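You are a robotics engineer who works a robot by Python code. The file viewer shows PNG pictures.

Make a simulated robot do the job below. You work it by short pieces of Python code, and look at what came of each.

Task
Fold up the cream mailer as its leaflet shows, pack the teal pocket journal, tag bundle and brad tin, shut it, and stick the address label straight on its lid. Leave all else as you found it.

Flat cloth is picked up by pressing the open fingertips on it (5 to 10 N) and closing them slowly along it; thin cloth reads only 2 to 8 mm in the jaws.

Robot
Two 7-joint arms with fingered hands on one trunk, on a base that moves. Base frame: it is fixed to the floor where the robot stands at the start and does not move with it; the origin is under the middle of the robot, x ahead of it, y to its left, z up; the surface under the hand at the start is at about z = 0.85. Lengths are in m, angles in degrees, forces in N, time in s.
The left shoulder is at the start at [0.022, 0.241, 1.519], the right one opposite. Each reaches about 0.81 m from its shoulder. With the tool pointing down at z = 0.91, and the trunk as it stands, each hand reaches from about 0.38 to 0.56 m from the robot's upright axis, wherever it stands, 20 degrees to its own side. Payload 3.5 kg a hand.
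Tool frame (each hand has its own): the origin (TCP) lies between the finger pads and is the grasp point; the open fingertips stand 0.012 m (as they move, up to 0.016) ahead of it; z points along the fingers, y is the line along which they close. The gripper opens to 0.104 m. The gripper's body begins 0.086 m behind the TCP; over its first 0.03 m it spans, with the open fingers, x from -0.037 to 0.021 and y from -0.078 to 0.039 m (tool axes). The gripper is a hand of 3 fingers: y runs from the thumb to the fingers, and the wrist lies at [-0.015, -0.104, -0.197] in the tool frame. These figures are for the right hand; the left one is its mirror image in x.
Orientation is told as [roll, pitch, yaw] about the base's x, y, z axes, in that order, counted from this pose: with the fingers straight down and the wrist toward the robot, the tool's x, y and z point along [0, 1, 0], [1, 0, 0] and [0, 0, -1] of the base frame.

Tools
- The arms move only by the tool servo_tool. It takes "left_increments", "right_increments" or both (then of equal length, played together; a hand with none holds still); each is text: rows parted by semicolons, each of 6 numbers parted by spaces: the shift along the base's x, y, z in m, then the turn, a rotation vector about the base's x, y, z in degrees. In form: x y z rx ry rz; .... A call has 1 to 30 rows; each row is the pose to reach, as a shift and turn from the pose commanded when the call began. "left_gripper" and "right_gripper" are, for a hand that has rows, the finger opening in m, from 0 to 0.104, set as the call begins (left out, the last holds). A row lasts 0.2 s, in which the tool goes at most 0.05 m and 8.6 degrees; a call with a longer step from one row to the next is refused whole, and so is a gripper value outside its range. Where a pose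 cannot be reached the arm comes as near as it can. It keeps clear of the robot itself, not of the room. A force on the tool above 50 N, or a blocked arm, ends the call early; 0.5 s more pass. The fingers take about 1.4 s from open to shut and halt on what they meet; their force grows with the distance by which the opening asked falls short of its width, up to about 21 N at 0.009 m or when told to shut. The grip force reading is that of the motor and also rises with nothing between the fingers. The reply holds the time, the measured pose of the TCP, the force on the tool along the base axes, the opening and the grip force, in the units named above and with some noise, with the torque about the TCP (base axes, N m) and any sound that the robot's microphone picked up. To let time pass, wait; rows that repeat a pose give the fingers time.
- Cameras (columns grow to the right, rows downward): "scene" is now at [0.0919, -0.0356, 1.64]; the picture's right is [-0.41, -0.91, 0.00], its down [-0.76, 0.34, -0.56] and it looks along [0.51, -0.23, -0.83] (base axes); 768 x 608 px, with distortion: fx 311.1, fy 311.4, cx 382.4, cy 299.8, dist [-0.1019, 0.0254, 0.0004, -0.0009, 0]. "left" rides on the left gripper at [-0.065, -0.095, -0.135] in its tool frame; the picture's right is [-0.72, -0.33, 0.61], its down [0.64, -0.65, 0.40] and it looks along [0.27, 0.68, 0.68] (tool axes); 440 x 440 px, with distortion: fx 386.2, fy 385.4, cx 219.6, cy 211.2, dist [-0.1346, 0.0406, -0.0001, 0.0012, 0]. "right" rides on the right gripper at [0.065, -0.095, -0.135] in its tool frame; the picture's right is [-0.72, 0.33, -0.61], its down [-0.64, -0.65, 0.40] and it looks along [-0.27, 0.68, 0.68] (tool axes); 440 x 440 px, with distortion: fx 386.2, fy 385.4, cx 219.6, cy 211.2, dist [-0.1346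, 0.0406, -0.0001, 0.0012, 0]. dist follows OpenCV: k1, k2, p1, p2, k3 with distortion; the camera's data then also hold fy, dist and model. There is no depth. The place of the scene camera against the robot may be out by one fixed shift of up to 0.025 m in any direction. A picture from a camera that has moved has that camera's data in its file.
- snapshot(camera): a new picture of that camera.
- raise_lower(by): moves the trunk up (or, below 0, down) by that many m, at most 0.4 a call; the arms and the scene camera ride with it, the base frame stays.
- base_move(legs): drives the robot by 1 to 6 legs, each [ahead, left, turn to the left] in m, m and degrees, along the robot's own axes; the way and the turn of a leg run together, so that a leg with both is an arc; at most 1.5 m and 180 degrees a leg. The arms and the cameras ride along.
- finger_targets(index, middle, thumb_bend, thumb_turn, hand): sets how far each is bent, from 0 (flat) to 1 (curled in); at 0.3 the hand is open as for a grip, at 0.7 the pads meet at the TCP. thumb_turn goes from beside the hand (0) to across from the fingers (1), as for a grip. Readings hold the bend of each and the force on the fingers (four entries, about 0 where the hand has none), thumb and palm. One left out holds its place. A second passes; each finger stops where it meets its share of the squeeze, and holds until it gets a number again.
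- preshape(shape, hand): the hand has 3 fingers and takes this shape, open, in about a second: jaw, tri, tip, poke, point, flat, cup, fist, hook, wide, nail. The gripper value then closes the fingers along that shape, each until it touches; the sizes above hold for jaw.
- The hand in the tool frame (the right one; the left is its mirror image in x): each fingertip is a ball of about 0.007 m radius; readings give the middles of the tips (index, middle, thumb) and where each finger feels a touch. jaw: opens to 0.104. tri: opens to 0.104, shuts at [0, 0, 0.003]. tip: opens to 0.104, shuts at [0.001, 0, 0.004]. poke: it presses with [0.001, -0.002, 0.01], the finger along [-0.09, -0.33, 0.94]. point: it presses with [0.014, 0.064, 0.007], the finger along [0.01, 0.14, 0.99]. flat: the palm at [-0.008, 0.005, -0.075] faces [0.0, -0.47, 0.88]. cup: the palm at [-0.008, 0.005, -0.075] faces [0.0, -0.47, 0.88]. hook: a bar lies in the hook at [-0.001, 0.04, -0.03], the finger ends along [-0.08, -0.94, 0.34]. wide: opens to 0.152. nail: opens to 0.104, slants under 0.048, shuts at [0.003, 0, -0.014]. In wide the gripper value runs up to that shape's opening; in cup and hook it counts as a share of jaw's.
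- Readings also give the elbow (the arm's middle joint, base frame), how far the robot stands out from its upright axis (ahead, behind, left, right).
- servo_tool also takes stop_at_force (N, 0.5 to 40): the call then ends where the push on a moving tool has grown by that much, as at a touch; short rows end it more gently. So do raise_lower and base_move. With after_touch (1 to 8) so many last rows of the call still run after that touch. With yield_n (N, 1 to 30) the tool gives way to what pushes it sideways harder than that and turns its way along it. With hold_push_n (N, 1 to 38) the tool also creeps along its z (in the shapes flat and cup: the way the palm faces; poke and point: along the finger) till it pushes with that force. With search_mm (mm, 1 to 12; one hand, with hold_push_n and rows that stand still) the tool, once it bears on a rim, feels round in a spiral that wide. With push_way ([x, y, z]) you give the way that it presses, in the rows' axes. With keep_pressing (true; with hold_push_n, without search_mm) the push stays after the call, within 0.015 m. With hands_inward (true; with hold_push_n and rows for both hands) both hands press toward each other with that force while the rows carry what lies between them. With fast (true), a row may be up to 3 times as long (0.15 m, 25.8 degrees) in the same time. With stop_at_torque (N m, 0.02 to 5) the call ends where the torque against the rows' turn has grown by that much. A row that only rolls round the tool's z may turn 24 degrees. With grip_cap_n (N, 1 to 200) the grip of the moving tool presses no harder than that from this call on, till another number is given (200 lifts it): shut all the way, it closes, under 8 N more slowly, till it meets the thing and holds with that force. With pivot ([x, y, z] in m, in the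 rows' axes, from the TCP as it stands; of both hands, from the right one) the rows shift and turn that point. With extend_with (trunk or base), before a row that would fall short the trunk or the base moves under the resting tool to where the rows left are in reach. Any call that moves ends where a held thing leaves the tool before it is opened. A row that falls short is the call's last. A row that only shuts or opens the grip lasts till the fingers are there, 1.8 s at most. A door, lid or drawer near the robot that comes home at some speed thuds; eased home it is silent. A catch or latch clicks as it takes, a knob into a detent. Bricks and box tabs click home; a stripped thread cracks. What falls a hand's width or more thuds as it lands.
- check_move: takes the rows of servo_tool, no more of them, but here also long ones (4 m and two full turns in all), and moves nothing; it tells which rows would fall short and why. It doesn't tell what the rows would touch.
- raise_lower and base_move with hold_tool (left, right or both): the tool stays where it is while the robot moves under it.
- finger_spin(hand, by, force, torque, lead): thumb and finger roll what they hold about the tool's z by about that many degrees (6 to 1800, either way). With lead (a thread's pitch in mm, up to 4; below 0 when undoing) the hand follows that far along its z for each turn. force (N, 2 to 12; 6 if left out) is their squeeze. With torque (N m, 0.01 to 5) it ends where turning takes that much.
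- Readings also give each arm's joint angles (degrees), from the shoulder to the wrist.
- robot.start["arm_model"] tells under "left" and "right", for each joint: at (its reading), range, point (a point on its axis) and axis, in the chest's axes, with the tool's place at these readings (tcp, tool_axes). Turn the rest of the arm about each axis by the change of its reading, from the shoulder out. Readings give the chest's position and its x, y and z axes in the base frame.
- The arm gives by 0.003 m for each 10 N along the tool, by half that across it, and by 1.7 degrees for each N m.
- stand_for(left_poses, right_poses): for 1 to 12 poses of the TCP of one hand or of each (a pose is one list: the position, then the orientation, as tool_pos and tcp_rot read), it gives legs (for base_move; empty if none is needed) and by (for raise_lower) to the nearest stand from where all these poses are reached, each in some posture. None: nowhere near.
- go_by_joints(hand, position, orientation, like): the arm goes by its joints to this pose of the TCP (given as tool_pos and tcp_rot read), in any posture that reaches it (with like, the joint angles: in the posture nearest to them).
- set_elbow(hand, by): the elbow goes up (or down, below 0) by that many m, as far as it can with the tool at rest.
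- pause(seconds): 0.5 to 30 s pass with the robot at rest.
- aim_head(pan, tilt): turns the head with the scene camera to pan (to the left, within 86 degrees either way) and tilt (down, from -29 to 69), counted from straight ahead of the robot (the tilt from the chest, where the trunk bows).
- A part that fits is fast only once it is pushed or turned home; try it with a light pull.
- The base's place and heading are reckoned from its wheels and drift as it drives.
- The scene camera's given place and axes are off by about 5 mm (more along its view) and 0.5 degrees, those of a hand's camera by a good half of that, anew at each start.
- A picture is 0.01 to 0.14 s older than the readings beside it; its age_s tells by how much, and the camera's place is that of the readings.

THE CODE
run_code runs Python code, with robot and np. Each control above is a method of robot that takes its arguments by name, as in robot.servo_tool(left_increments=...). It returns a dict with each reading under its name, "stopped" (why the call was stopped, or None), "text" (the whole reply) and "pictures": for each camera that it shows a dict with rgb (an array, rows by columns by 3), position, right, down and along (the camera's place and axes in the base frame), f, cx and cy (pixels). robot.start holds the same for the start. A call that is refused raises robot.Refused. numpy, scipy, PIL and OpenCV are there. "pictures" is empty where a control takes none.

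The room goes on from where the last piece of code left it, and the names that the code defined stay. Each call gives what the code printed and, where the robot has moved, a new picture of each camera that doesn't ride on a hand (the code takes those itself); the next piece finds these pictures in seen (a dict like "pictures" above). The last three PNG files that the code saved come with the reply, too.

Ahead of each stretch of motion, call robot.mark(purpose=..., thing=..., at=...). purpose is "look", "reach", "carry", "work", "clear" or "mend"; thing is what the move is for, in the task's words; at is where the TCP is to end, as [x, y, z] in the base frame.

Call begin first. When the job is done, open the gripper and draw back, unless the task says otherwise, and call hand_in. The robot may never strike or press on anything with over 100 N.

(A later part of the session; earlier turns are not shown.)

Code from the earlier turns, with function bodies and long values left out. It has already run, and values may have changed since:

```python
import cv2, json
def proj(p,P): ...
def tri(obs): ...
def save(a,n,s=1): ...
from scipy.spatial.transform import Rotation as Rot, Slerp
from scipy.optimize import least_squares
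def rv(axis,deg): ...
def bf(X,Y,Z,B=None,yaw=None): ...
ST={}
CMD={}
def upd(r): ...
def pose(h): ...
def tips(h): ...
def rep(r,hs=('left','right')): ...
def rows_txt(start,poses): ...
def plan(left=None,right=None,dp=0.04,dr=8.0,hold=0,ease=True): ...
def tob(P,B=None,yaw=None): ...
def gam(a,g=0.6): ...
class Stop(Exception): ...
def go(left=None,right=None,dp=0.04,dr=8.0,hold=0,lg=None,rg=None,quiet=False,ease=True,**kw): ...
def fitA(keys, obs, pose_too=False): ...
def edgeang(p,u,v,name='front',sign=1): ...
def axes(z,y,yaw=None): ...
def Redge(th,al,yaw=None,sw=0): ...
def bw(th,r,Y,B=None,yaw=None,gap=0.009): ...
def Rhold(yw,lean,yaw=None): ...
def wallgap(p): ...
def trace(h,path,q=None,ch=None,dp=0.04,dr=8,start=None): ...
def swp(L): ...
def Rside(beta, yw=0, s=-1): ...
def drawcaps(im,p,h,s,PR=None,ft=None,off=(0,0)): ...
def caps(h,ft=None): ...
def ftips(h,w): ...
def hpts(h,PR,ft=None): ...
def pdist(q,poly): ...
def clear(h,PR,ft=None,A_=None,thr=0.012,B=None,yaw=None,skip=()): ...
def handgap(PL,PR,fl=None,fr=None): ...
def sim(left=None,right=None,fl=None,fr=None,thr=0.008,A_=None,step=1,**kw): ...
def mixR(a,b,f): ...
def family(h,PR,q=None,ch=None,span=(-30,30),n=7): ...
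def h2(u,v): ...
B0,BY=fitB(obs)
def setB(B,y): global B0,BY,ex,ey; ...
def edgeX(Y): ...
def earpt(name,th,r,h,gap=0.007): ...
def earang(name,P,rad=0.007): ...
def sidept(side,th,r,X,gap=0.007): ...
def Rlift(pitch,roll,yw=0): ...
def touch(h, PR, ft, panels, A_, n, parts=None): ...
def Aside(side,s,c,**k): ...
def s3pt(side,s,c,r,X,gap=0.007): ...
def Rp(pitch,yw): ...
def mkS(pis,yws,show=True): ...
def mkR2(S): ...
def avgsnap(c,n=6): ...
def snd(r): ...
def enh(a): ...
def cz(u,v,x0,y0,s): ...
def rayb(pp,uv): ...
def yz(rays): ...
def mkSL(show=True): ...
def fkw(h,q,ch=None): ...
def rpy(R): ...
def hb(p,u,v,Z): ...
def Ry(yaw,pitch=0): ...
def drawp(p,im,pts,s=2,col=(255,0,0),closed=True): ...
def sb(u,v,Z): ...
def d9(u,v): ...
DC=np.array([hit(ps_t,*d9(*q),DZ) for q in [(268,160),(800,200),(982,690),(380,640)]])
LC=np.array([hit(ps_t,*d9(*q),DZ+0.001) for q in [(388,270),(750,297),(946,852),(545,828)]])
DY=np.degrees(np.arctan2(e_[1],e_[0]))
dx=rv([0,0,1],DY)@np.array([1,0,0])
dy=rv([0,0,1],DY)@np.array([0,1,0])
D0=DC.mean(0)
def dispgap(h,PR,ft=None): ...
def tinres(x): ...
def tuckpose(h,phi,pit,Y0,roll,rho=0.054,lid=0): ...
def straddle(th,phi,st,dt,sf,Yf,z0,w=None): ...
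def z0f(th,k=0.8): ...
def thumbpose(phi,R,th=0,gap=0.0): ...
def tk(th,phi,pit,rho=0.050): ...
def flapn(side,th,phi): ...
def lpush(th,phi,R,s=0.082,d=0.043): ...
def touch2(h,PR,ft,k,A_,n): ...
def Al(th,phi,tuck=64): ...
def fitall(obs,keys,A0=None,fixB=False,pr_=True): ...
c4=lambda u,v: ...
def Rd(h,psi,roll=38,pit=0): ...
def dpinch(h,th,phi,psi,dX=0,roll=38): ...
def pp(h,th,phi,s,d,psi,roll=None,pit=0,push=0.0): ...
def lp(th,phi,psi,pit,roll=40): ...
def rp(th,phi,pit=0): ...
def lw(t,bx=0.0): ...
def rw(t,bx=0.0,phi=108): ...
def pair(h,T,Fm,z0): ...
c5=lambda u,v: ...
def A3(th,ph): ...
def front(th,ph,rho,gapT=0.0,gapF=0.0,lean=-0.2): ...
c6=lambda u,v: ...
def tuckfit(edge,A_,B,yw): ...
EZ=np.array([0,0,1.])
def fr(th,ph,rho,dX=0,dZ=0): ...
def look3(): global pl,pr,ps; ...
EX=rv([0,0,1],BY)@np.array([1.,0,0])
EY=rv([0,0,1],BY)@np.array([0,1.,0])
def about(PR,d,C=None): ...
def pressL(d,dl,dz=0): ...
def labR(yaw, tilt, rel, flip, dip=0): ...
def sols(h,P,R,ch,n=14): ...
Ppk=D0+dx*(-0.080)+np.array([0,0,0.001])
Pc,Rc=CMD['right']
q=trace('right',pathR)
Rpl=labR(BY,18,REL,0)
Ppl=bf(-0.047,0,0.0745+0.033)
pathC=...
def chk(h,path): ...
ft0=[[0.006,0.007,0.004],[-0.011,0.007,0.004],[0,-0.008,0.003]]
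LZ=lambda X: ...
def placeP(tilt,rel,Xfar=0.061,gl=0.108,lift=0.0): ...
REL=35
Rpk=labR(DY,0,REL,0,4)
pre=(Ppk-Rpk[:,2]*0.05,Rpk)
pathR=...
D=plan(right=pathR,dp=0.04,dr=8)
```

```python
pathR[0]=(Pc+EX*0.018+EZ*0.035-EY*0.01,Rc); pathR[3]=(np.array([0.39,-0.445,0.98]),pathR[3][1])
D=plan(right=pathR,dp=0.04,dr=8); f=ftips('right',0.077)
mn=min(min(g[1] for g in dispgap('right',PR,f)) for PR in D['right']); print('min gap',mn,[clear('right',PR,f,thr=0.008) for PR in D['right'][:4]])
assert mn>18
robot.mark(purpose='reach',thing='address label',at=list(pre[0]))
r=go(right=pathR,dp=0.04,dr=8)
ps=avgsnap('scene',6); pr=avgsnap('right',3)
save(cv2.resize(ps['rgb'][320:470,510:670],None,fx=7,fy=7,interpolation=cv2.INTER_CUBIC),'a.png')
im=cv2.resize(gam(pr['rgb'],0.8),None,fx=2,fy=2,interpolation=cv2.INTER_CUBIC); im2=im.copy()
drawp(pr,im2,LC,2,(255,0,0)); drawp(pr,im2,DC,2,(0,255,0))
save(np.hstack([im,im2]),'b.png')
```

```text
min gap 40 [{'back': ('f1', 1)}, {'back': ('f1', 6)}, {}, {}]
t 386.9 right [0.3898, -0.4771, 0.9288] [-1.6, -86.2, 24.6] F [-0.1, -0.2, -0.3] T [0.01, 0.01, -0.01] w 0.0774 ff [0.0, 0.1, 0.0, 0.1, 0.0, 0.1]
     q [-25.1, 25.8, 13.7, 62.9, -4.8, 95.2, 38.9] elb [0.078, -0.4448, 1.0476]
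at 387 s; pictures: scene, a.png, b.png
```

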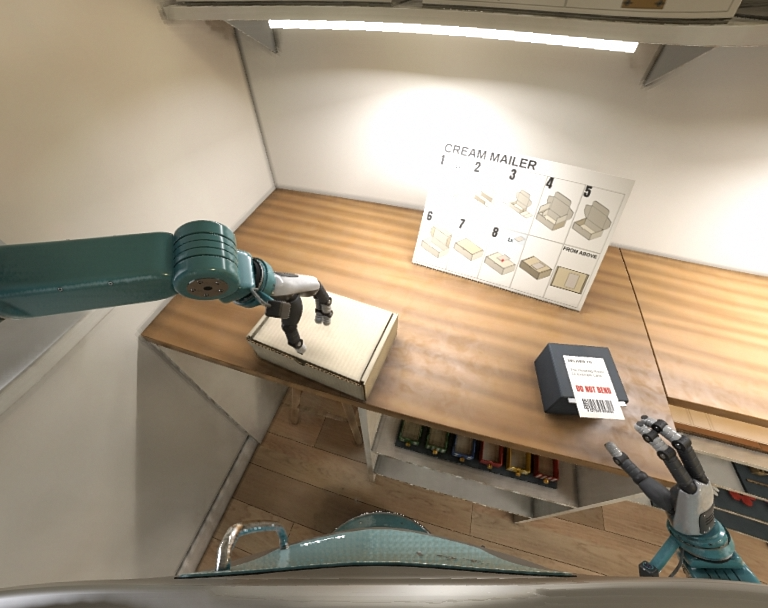

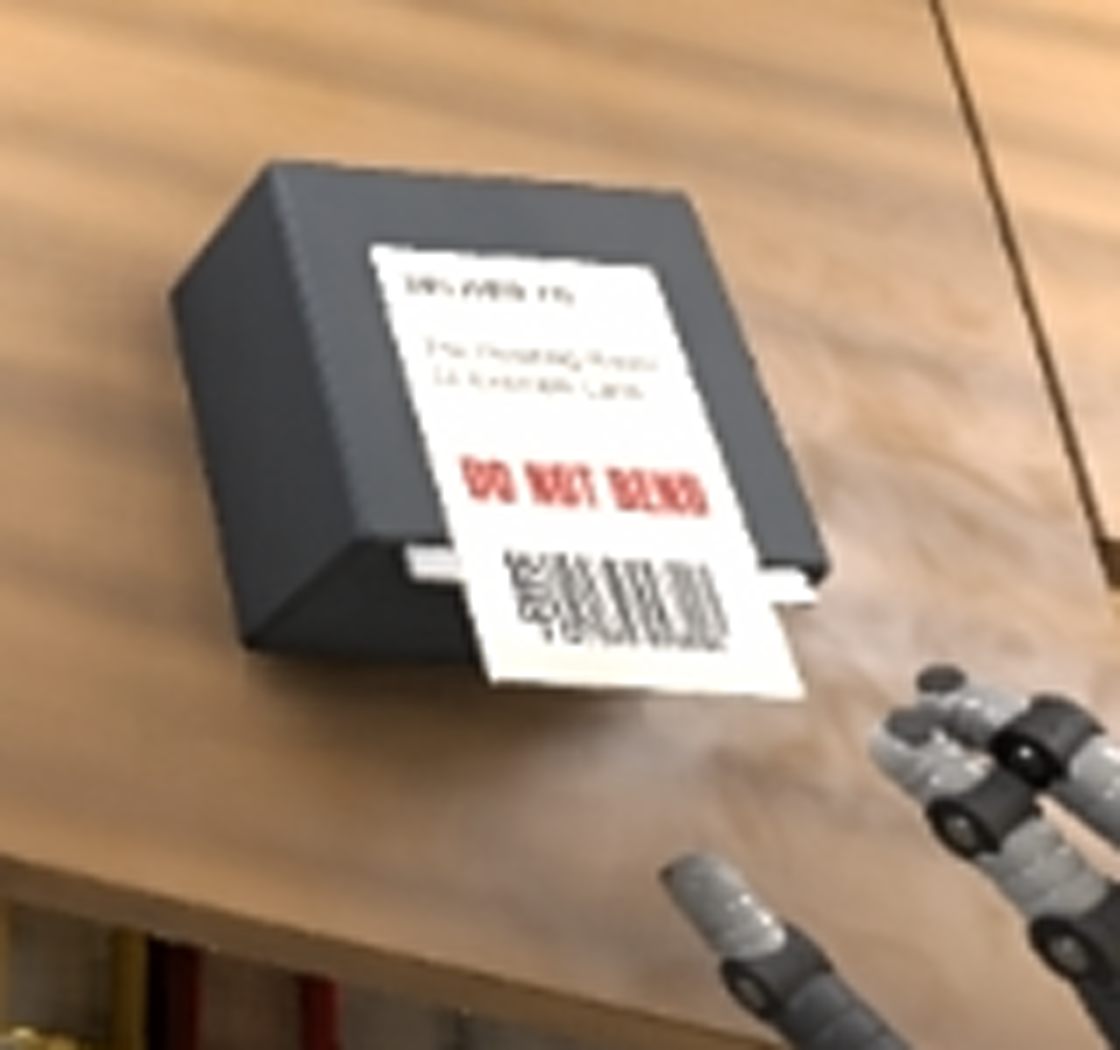

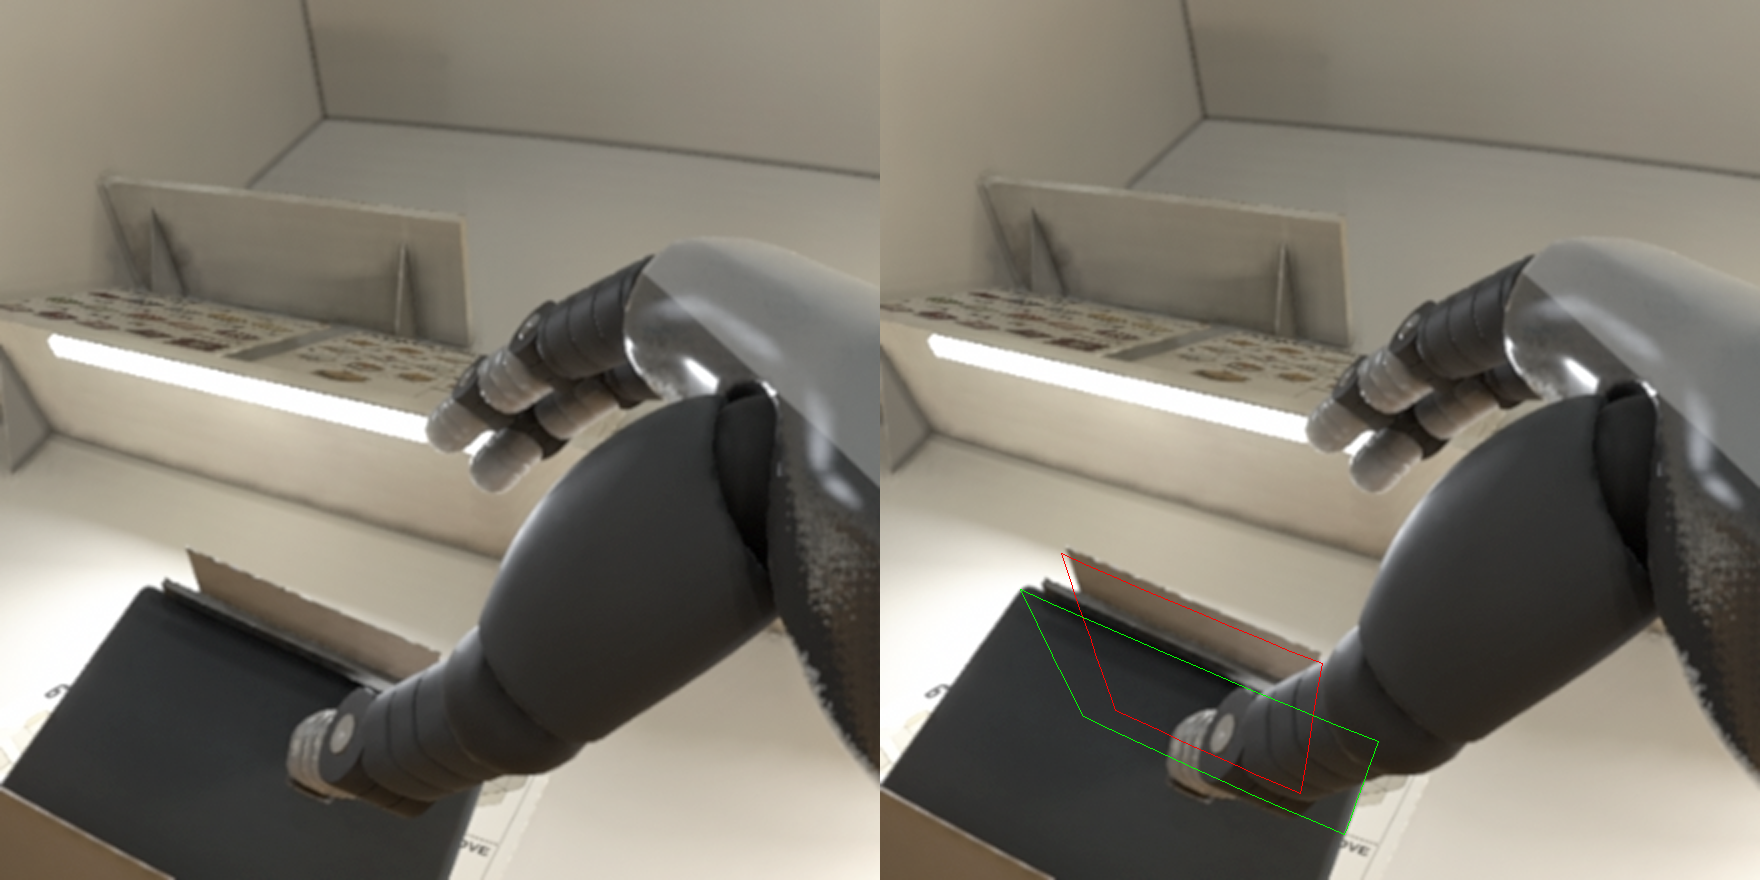

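```python
c7=lambda u,v: cz(u,v,510,320,7)
def T2(a,b):
    r_=tri([(ps,*c7(*a)),(pr,*h2(*b))]); return r_
try:
    for a,b in [((492,683),(188,548)),((804,697),(440,653)),((415,578),(163,580)),((357,537),(146,587))]:
        print(T2(a,b))
except Exception as e: print(e)
```

```text
(array([ 0.43311435, -0.41920207,  0.92526632]), [0.0010039559753092595, 0.0010039559753092788])
(array([ 0.41911357, -0.49250801,  0.92626138]), [0.00011099650879540409, 0.0001109965087953423])
(array([ 0.45992955, -0.41201757,  0.92424541]), [0.0002922707359649114, 0.0002922707359646992])
(array([ 0.47224731, -0.40437068,  0.92335938]), [0.0016611669158249557, 0.0016611669158250089])
at 387 s; pictures: none, as the robot has not moved
```

```python
LE=np.array([0.4261,-0.4559,0.9255]); 
Ppk=LE+dx*0.009+np.array([0,0,-0.0005]); Rpk=labR(-11.5,0,REL,0,2)
robot.mark(purpose='reach',thing='address label',at=list(Ppk))
r=go(right=[(Ppk,Rpk)],rg=0.022,dp=0.014)
print(tips('right').round(4)); print([ (np.round((t-LE)@dx,4),np.round((t-LE)@dy,4),np.round(t[2]-LE[2],4)) for t in tips('right')])
pr=avgsnap('right',2); ps=avgsnap('scene',3)
save(cv2.resize(ps['rgb'][320:470,510:670],None,fx=6,fy=6,interpolation=cv2.INTER_CUBIC),'a.png')
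save(cv2.resize(gam(pr['rgb'],0.8),None,fx=2,fy=2,interpolation=cv2.INTER_CUBIC),'b.png')
```

```text
t 388.4 right [0.437, -0.4584, 0.9256] [-4.9, -88.1, 28.2] F [0.3, -0.1, 0.2] T [-0.02, 0.02, -0.03] w 0.024 ff [0.0, 0.0, 0.0, 0.0, 0.1, 0.0]
     q [-18.2, 24.0, 10.4, 61.7, -6.5, 92.1, 37.8] elb [0.1081, -0.4368, 1.0321] 
[[ 0.4385 -0.4512  0.9416]
 [ 0.4436 -0.4672  0.9428]
 [ 0.4392 -0.4571  0.9063]]
[(np.float64(0.0112), np.float64(0.0072), np.float64(0.0161)), (np.float64(0.0194), np.float64(-0.0074), np.float64(0.0173)), (np.float64(0.0131), np.float64(0.0016), np.float64(-0.0192))]
at 388 s; pictures: scene, a.png, b.png
```

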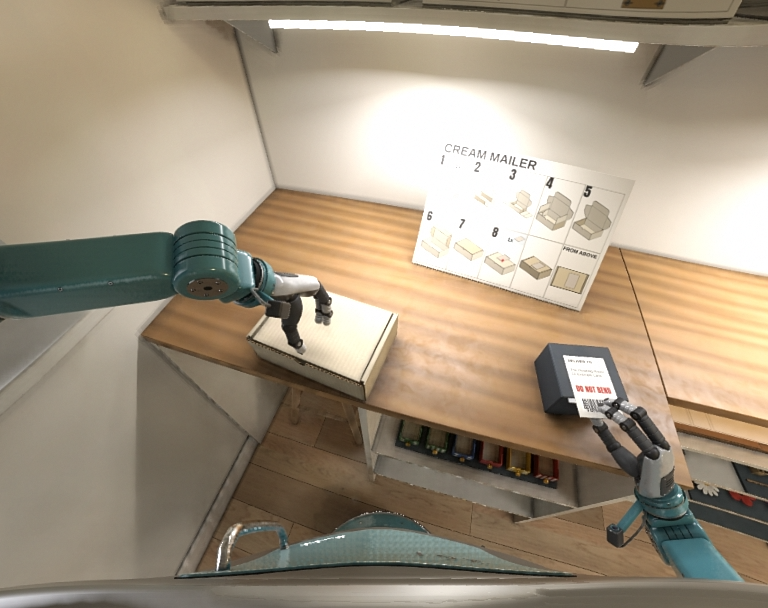

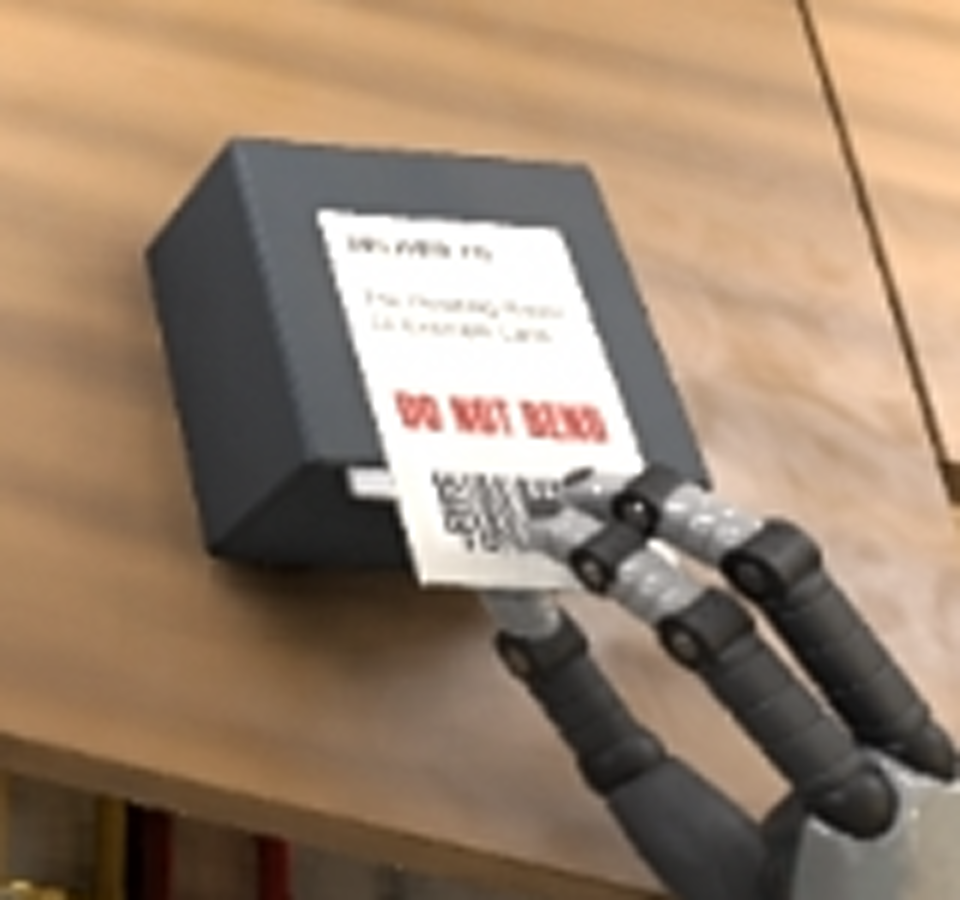

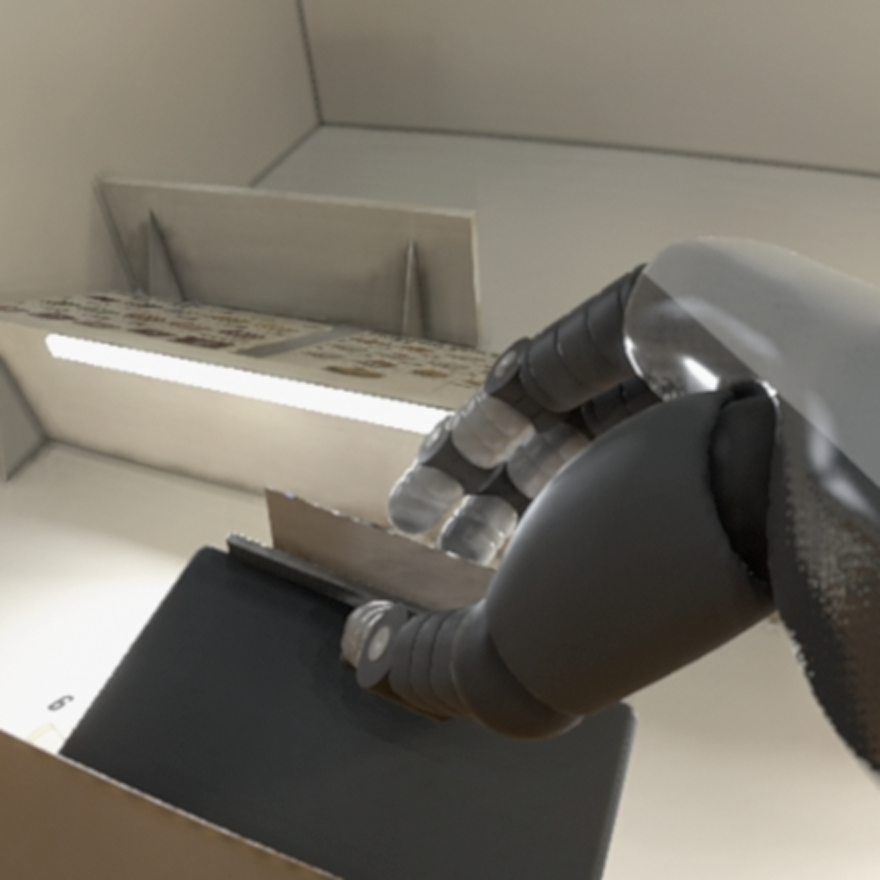

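```python
P,R=CMD['right']; tgt=(P+EZ*0.0008-dx*0.001,R)
robot.mark(purpose='work',thing='address label',at=list(tgt[0]))
r=upd(robot.servo_tool(right_increments=rows_txt(CMD['right'],[tgt,tgt,tgt]),right_gripper=0.0,grip_cap_n=10)); CMD['right']=tgt; rep(r,('right',))
print([ (float(np.round((t-LE)@dx,4)),float(np.round((t-LE)@dy,4)),float(np.round(t[2]-LE[2],4))) for t in tips('right')], ST['right_grasp_force'])
def lookR(cr=(510,320,670,470),s=6):
    global ps,pr
    pr=avgsnap('right',2); ps=avgsnap('scene',3)
    save(cv2.resize(ps['rgb'][cr[1]:cr[3],cr[0]:cr[2]],None,fx=s,fy=s,interpolation=cv2.INTER_CUBIC),'a.png')
    save(cv2.resize(gam(pr['rgb'],0.8),None,fx=2,fy=2,interpolation=cv2.INTER_CUBIC),'b.png')
lookR()
```

```text
left_mean force [0.23, -0.07, 0.05]
   right_mean force [0.1, -0.01, 0.02]
   right_touch [[0.0058, -0.0007, 0.0052], [-0.0108, -0.0008, 0.0048], [0.0004, -0.002, 0.0029]]
t 389.5 right [0.4354, -0.4581, 0.9273] [-5.1, -88.0, 28.4] F [-0.6, 0.2, 0.2] T [0.02, 0.02, 0.0] w 0.0001 ff [1.7, 0.9, 0.1, 0.0, 2.1, 0.1]
     q [-18.6, 24.0, 10.6, 62.2, -6.5, 92.0, 37.8] elb [0.1016, -0.4368, 1.0322] 
[(0.0101, 0.0074, 0.0055), (0.0191, -0.0072, 0.0072), (0.0121, 0.0014, -0.0062)] 6.6
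at 389 s; pictures: scene, a.png, b.png
```

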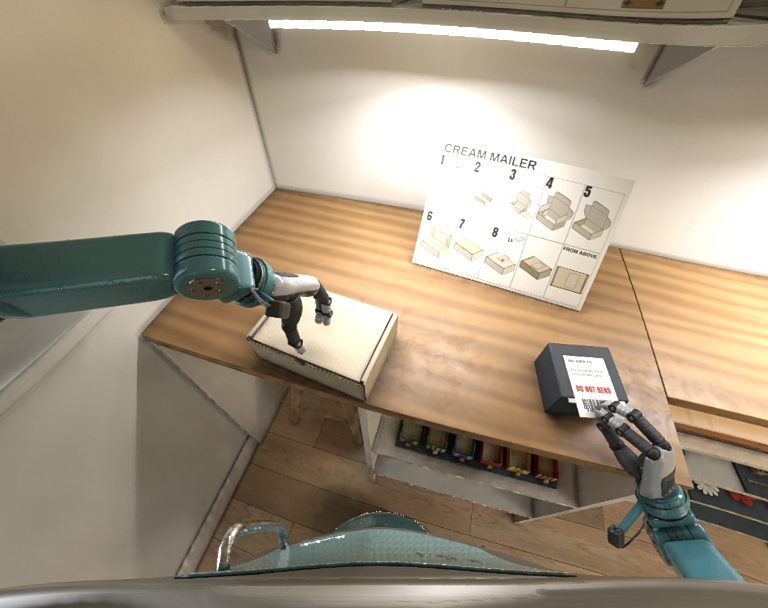

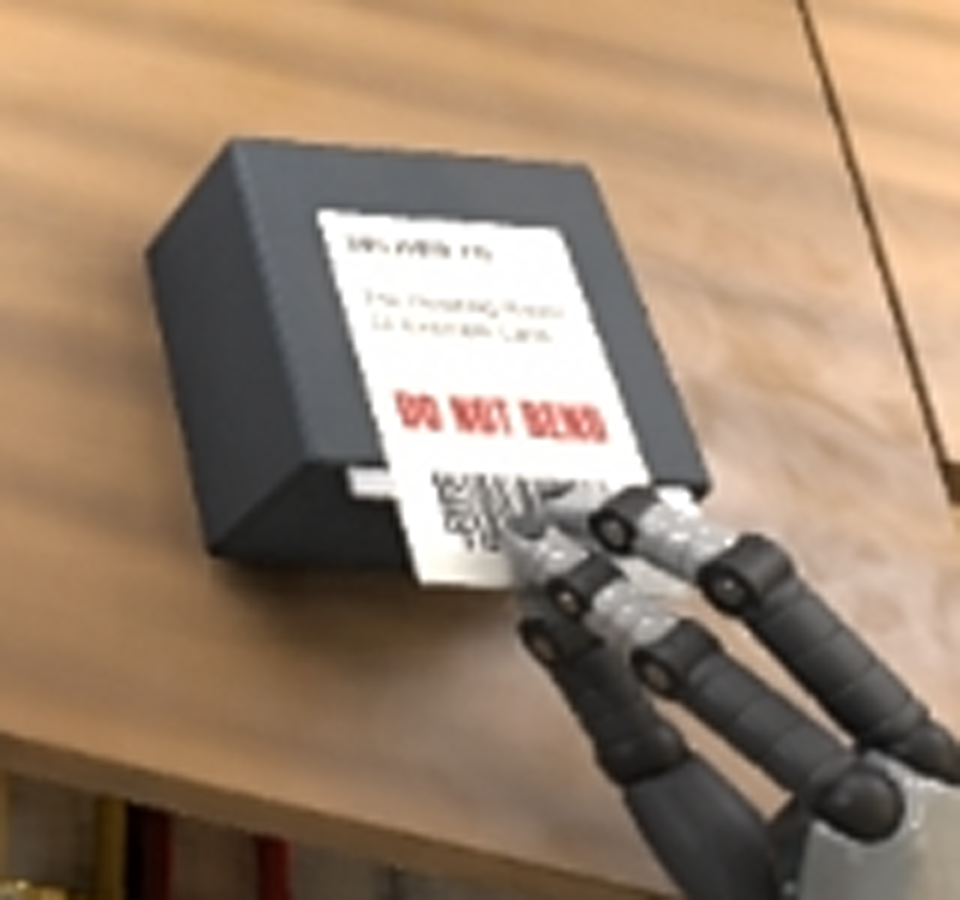

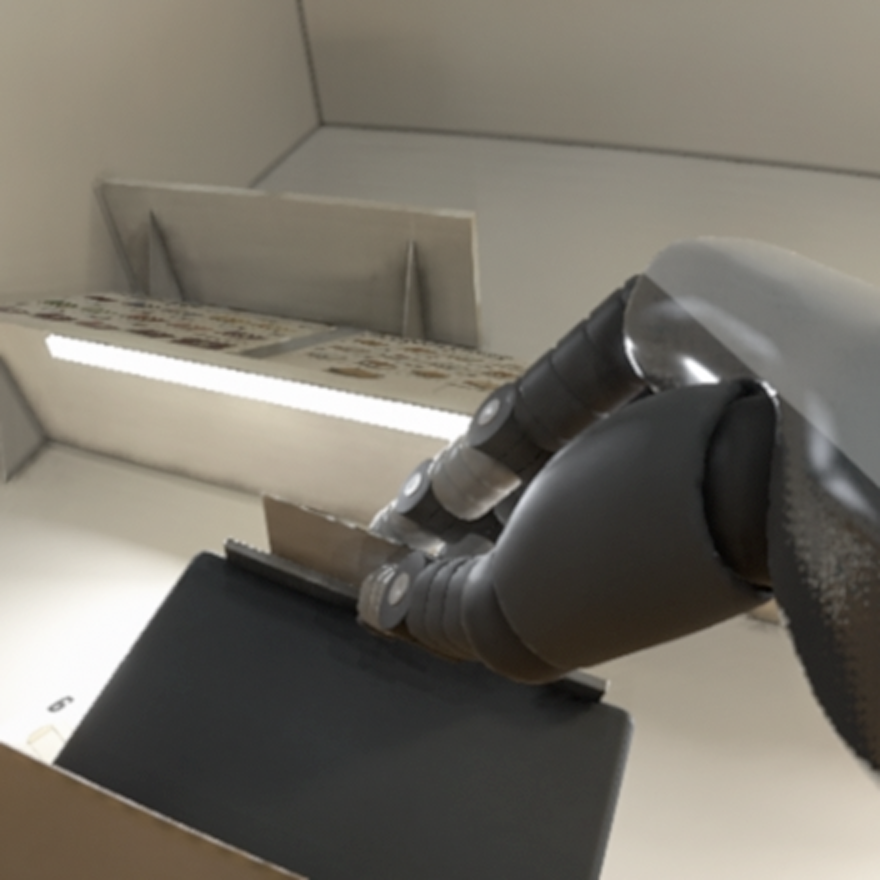

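```python
r=robot.snapshot(camera='right'); print([k for k in r]); print(r.get('text','')[:1500])
```

```text
['stopped', 'text', 'taken', 'pictures']
taken
at 389 s; pictures: none, as the robot has not moved
```

```python
LOOSE=False
P,R=CMD['right']; tgt=(P-dx*0.022+EZ*0.008,R)
robot.mark(purpose='work',thing='address label',at=list(tgt[0]))
r=go(right=[tgt],dp=0.004,stop_at_force=4,grip_cap_n=200,rg=0.0)
print(ST['right_grasp_force'])
lookR()
```

```text
right_touch [[0.0071, -0.0019, 0.0047], [-0.0099, -0.0008, 0.0027], [0.0007, -0.002, 0.0029]]
t 391.3 right [0.4132, -0.4542, 0.9348] [-5.4, -87.9, 28.8] F [1.2, -0.4, 0.6] T [-0.01, 0.01, -0.02] w 0.0001 ff [12.8, 6.4, 0.0, 0.0, 19.3, 0.0]
     q [-23.7, 23.7, 11.9, 67.2, -5.6, 91.5, 37.5] elb [0.0779, -0.4334, 1.0384] 
20.9
at 391 s; pictures: scene, a.png, b.png
```

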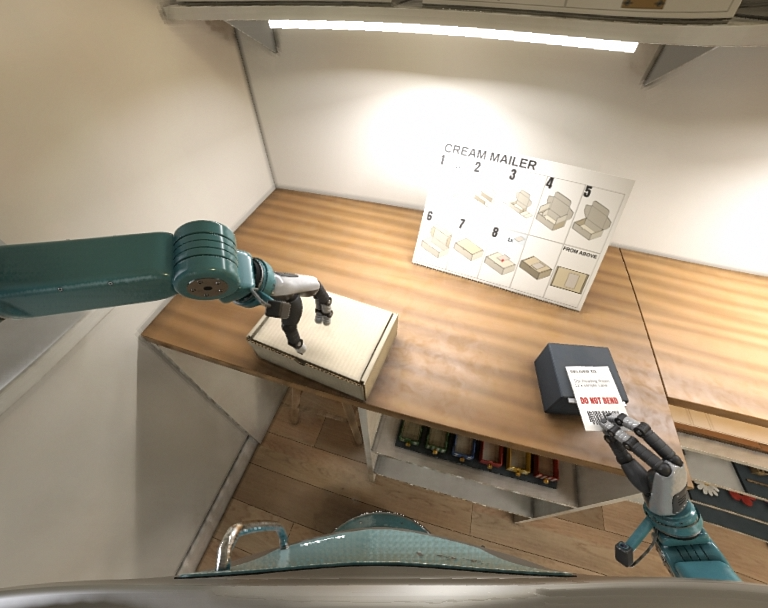

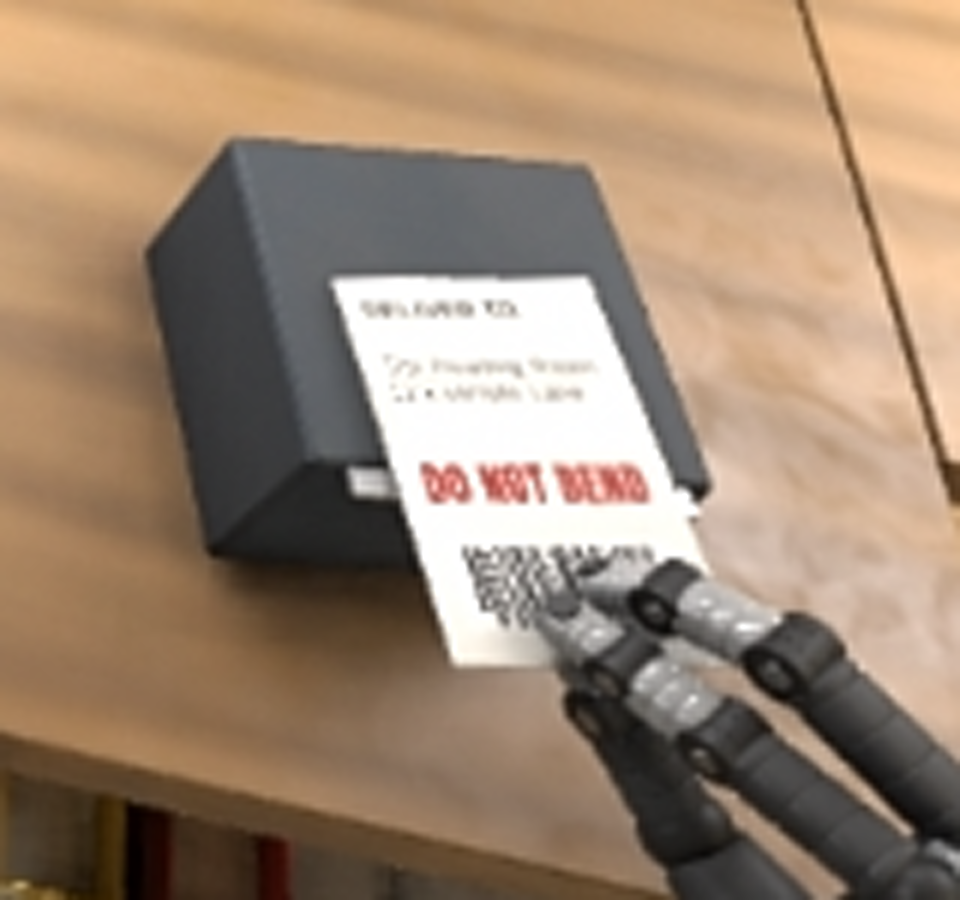

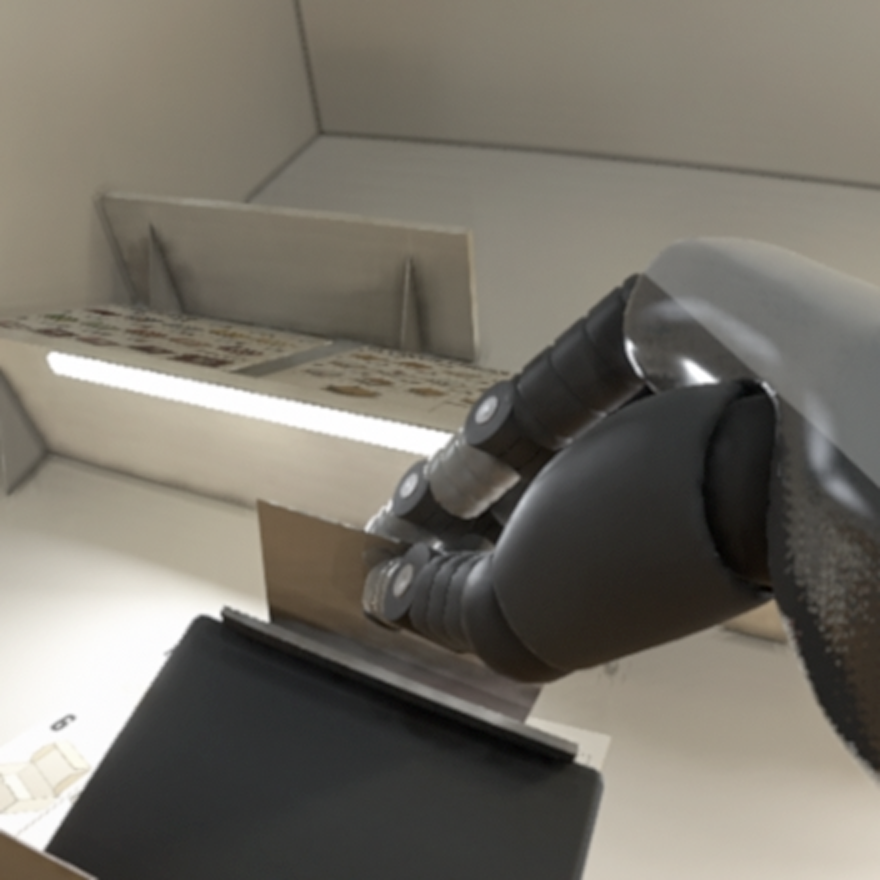

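```python
P,R=CMD['right']
Rm=labR(-14,3,REL,0,2)
pth=[(P-dx*0.005+EZ*0.035,R),(np.array([0.47,-0.37,1.0]),Rm)]
chk('right',pth)
robot.mark(purpose='carry',thing='address label',at=list(pth[-1][0]))
r=go(right=pth,dp=0.022)
lookR((480,290,680,470),6)
```

```text
every row is in reach
right fingertips at the last pose, as now bent (base frame): [[0.473, -0.362, 1.003], [0.479, -0.378, 1.005], [0.473, -0.368, 0.994]]
   right_touch [[0.0074, -0.0023, 0.0034], [-0.0114, -0.0005, 0.0035], [0.0021, -0.0016, 0.0032]]
t 393.5 right [0.4712, -0.3706, 1.0014] [17.0, -85.4, 4.2] F [0.5, -0.1, -0.2] T [-0.02, 0.03, 0.0] w 0.0001 ff [13.2, 6.6, 0.0, 0.1, 19.9, 0.0]
     q [-30.7, 17.8, 8.8, 99.4, -8.1, 62.8, 34.1] elb [0.0477, -0.3989, 1.0441]
at 394 s; pictures: scene, a.png, b.png
```

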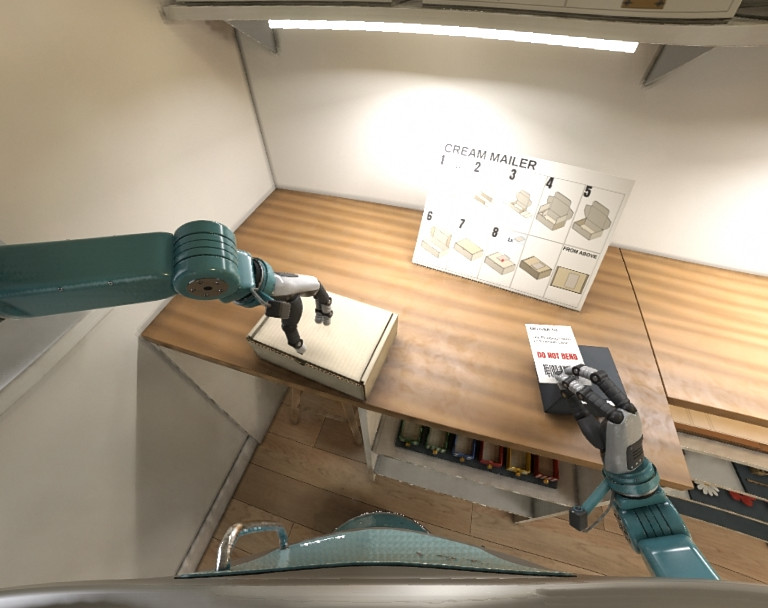

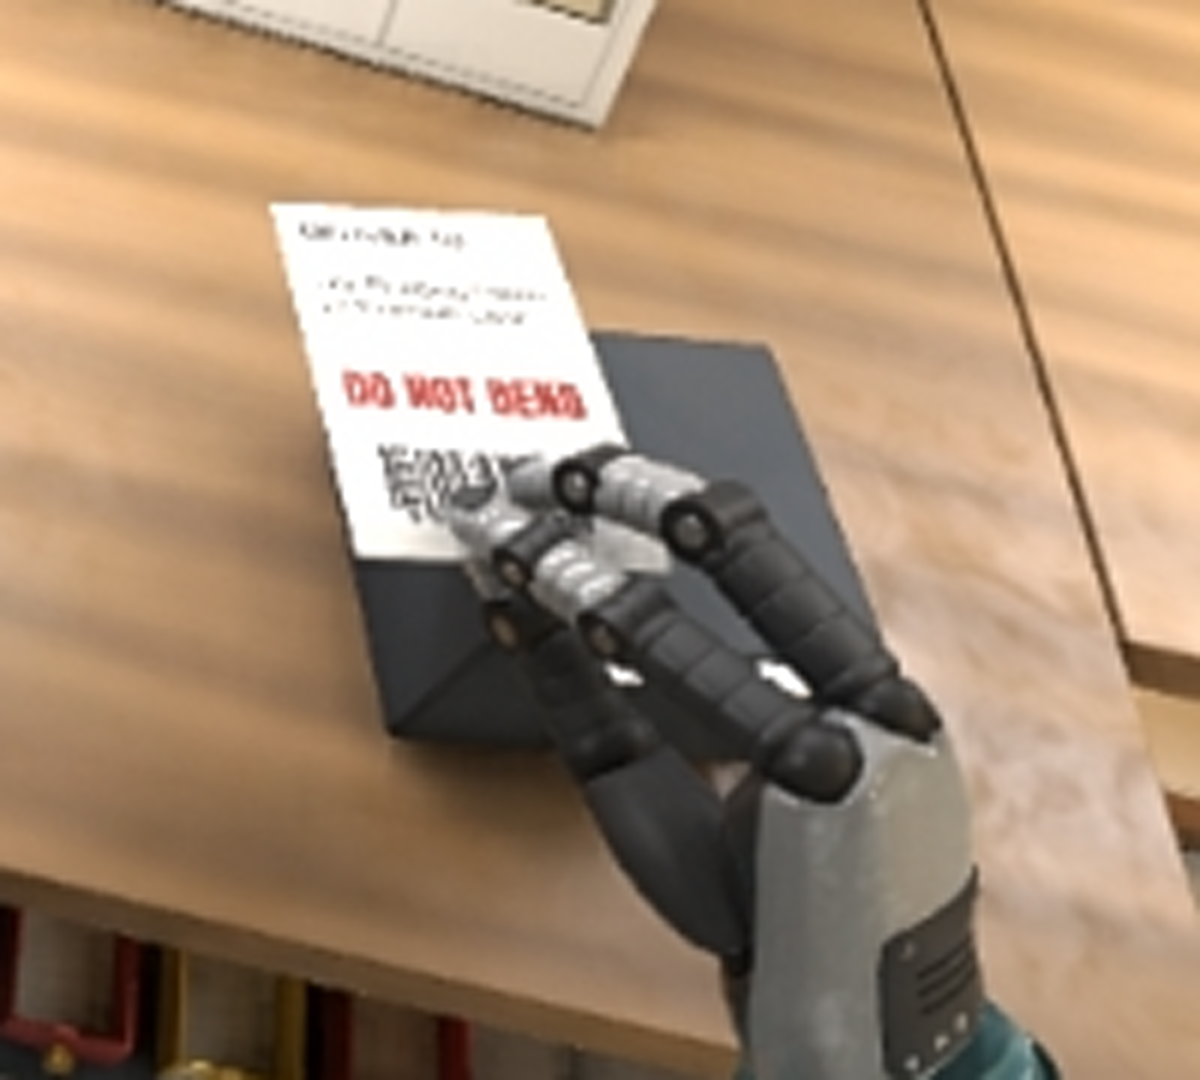

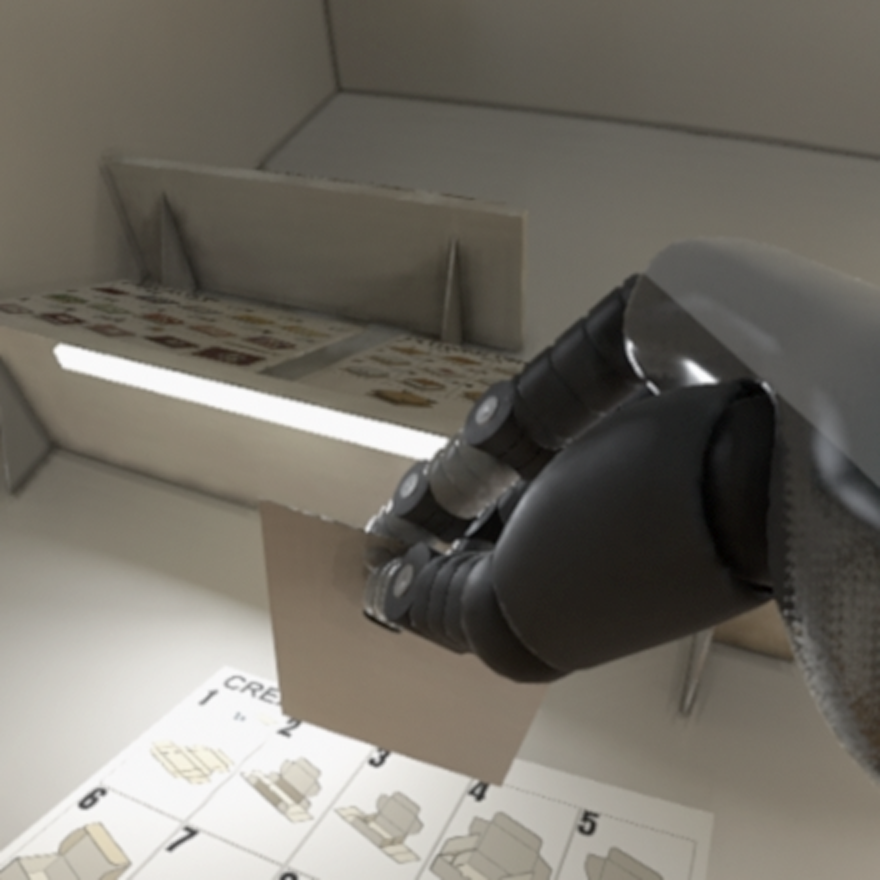

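```python
LL,LW=0.115,0.075
def labpts(C,Rl,L=None,W=None):
    L=L or LL; W=W or LW
    return np.array([C+Rl@np.array([a*L/2,b*W/2,0]) for a,b in ((1,1),(1,-1),(-1,-1),(-1,1))])   # FL FR NR NL
def fitlab(obs,C0,Rl0,size=False):
    def un(x): return C0+x[:3],Rot.from_rotvec(x[3:6]).as_matrix()@Rl0
    def f(x):
        C,Rl=un(x); pts=labpts(C,Rl,LL+x[6],LW+x[7])
        return np.concatenate([(proj(p,pts[i])[0]-np.array(uv)) for p,i,uv in obs]+[x[6:8]*(30 if size else 1e5)])
    s=least_squares(f,np.zeros(8),x_scale=[.001]*3+[.01]*3+[.001]*2)
    C,Rl=un(s.x); print('res',s.fun[:-2].round(1),'size',(LL+s.x[6]).round(4),(LW+s.x[7]).round(4)); return C,Rl
cc=lambda u,v: cz(u,v,480,290,6)
P,R=pose('right'); Rl0=rv([0,0,1],-14); C0=P+Rl0@np.array([0.048,0,0])
obs=[(ps,0,cc(272,204)),(ps,1,cc(545,216)),(ps,2,cc(670,570)),(ps,3,cc(357,558)),(pr,3,h2(260,502)),(pr,0,h2(283,714)),(pr,1,h2(502,785))]
C,Rl=fitlab(obs,C0,Rl0,True)
print(C,Rot.from_matrix(Rl).as_euler('xyz',degrees=True))
Ct=R.T@(C-P); Rt=R.T@Rl; print(Ct.round(4)); print(Rt.round(3)); print('TCP in label',(Rl.T@(P-C)).round(4)); print([(Rl.T@(t-C)).round(4) for t in tips('right')])
```

```text
res [ 1.3 -0.2  0.1  0.1  0.9  0.   1.5 -0.8 -0.8  0.1 -0.1 -0.  -0.5  0.1] size 0.1134 0.075
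[ 0.51699325 -0.38072217  0.99690797] [ -4.64186666   4.70950667 -13.02720496]
[-0.0261 -0.0009  0.0392]
[[-0.562  0.826  0.044]
 [-0.005 -0.057  0.998]
 [ 0.827  0.56   0.037]]
TCP in label [-0.0471 -0.0005  0.0006]
[array([-0.0483,  0.008 ,  0.0026]), array([-0.0381, -0.0094,  0.003 ]), array([-0.0442,  0.0008, -0.0063])]
at 394 s; pictures: none, as the robot has not moved
```

```python
LL=0.114
def handfor(tilt,Xfar=0.060,Y=0.0,lift=0.0,yawoff=0):
    Rl_=rv([0,0,1],BY+yawoff)@rv([0,1,0],tilt); far=bf(Xfar,Y,LZ(Xfar)+0.0005+lift); C_=far-Rl_[:,0]*LL/2
    R_=Rl_@Rt.T; return (C_-R_@Ct,R_)
ftR=np.array(ST['right_fingertips']); print(ftR)
for t in (11,13,15): PR=handfor(t); print(t,tob(PR[0]).round(4),clear('right',PR,ftR,thr=0.02))
bx,by_,bh=ST['robot x, y, heading']
def tostand(PR,ah,lf,tn):
    # pose that, from the present stand, has the same relation to the robot as PR has from the new stand
    b0=np.array([bx,by_,0]); b1=b0+rv([0,0,1],bh+tn/2)@np.array([ah,lf,0]); Rz=rv([0,0,1],-tn)
    return (b0+Rz@(PR[0]-b1),Rz@PR[1])
Pp,Rp_=handfor(13)
pth=[(Pp+EZ*0.04,Rp_),(Pp,Rp_),(Pp-EX*0.05,Rp_),(Pp-EX*0.07-EY*0.1+EZ*0.03,Rp_)]
for leg in [(0,0,0),(0,0,15),(0,0,22),(-0.04,0,22),(0,0,30),(-0.04,0,30)]:
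    print(leg); chk('right',[tostand(p,*leg) for p in pth])
```

```text
[[ 0.0078  0.0015  0.0039]
 [-0.0123  0.0029  0.0026]
 [-0.0009 -0.007   0.0029]]
11 [-0.0421 -0.0005  0.0969] {'front': ('t0', -1), 'lid': ('t1', 1), 'tuck': ('t1', 4)}
13 [-0.0413 -0.0005  0.1005] {'front': ('t0', 4), 'lid': ('t1', 5), 'tuck': ('t1', 9)}
15 [-0.0404 -0.0005  0.104 ] {'front': ('t0', 8), 'lid': ('t1', 9), 'tuck': ('t1', 13)}
(0, 0, 0)
right hand would fall short: row 1, 2, 3 (row 1: the arm would meet the robot's body; short by 0.006 m and 0.0 degrees; another posture of the arm reaches the last pose; with extend_with the robot looks for a place from which the rows are in reach)
right fingertips at the last pose, as now bent (base frame): [[0.513, -0.036, 0.985], [0.514, -0.055, 0.983], [0.511, -0.042, 0.976]]
(0, 0, 15)
every row is in reach
right fingertips at the last pose, as now bent (base frame): [[0.509, -0.127, 0.985], [0.505, -0.145, 0.983], [0.506, -0.132, 0.976]]
(0, 0, 22)
every row is in reach
right fingertips at the last pose, as now bent (base frame): [[0.499, -0.168, 0.985], [0.493, -0.186, 0.983], [0.495, -0.172, 0.976]]
(-0.04, 0, 22)
every row is in reach
right fingertips at the last pose, as now bent (base frame): [[0.537, -0.179, 0.985], [0.531, -0.197, 0.983], [0.534, -0.183, 0.976]]
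(0, 0, 30)
every row is in reach
right fingertips at the last pose, as now bent (base frame): [[0.482, -0.213, 0.985], [0.473, -0.23, 0.983], [0.477, -0.217, 0.976]]
(-0.04, 0, 30)
every row is in reach
right fingertips at the last pose, as now bent (base frame): [[0.519, -0.227, 0.985], [0.51, -0.244, 0.983], [0.515, -0.231, 0.976]]
at 394 s; pictures: scene
```

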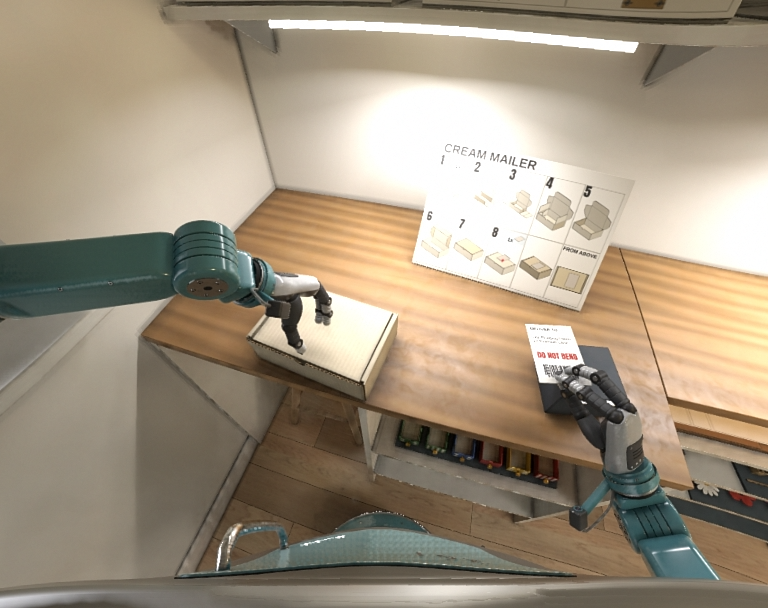

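```python
b0=np.array([bx,by_,0])
for a in range(0,25,4):
    Rz=rv([0,0,1],a); PRr=(b0+Rz@(pose('right')[0]-b0),Rz@pose('right')[1]); PRl=(b0+Rz@(pose('left')[0]-b0),Rz@pose('left')[1])
    print(a,dispgap('right',PRr,ftR),clear('right',PRr,ftR,thr=0.04),clear('left',PRl,None,thr=0.04),round(wallgap(b0+Rz@(np.array(ST['left_elbow'])-b0)),3))
```

```text
0 [('t1', 62), ('t0', 59)] {} {'lid': ('f1', 32)} 0.164
4 [('t0', 67), ('cuff', 48)] {'TABLE': ('wrist', 40)} {'lid': ('f1', 33)} 0.156
8 [('cuff', 61), ('cuff', 30)] {'TABLE': ('wrist', 28)} {'front': ('f1', 36), 'lid': ('f1', 33), 'tuck': ('f1', 37)} 0.151
12 [('cuff', 44), ('wrist', 15)] {'TABLE': ('wrist', 22)} {'front': ('f1', 29), 'lid': ('f1', 34), 'tuck': ('f1', 34)} 0.147
16 [('wrist', 26), ('wrist', -6)] {'TABLE': ('wrist', 21)} {'front': ('f1', 37)} 0.146
20 [('wrist', 6), ('wrist', -22)] {'TABLE': ('wrist', 21)} {} 0.148
24 [('wrist', -10), ('wrist', -8)] {'TABLE': ('wrist', 21)} {} 0.152
at 394 s; pictures: none, as the robot has not moved
```

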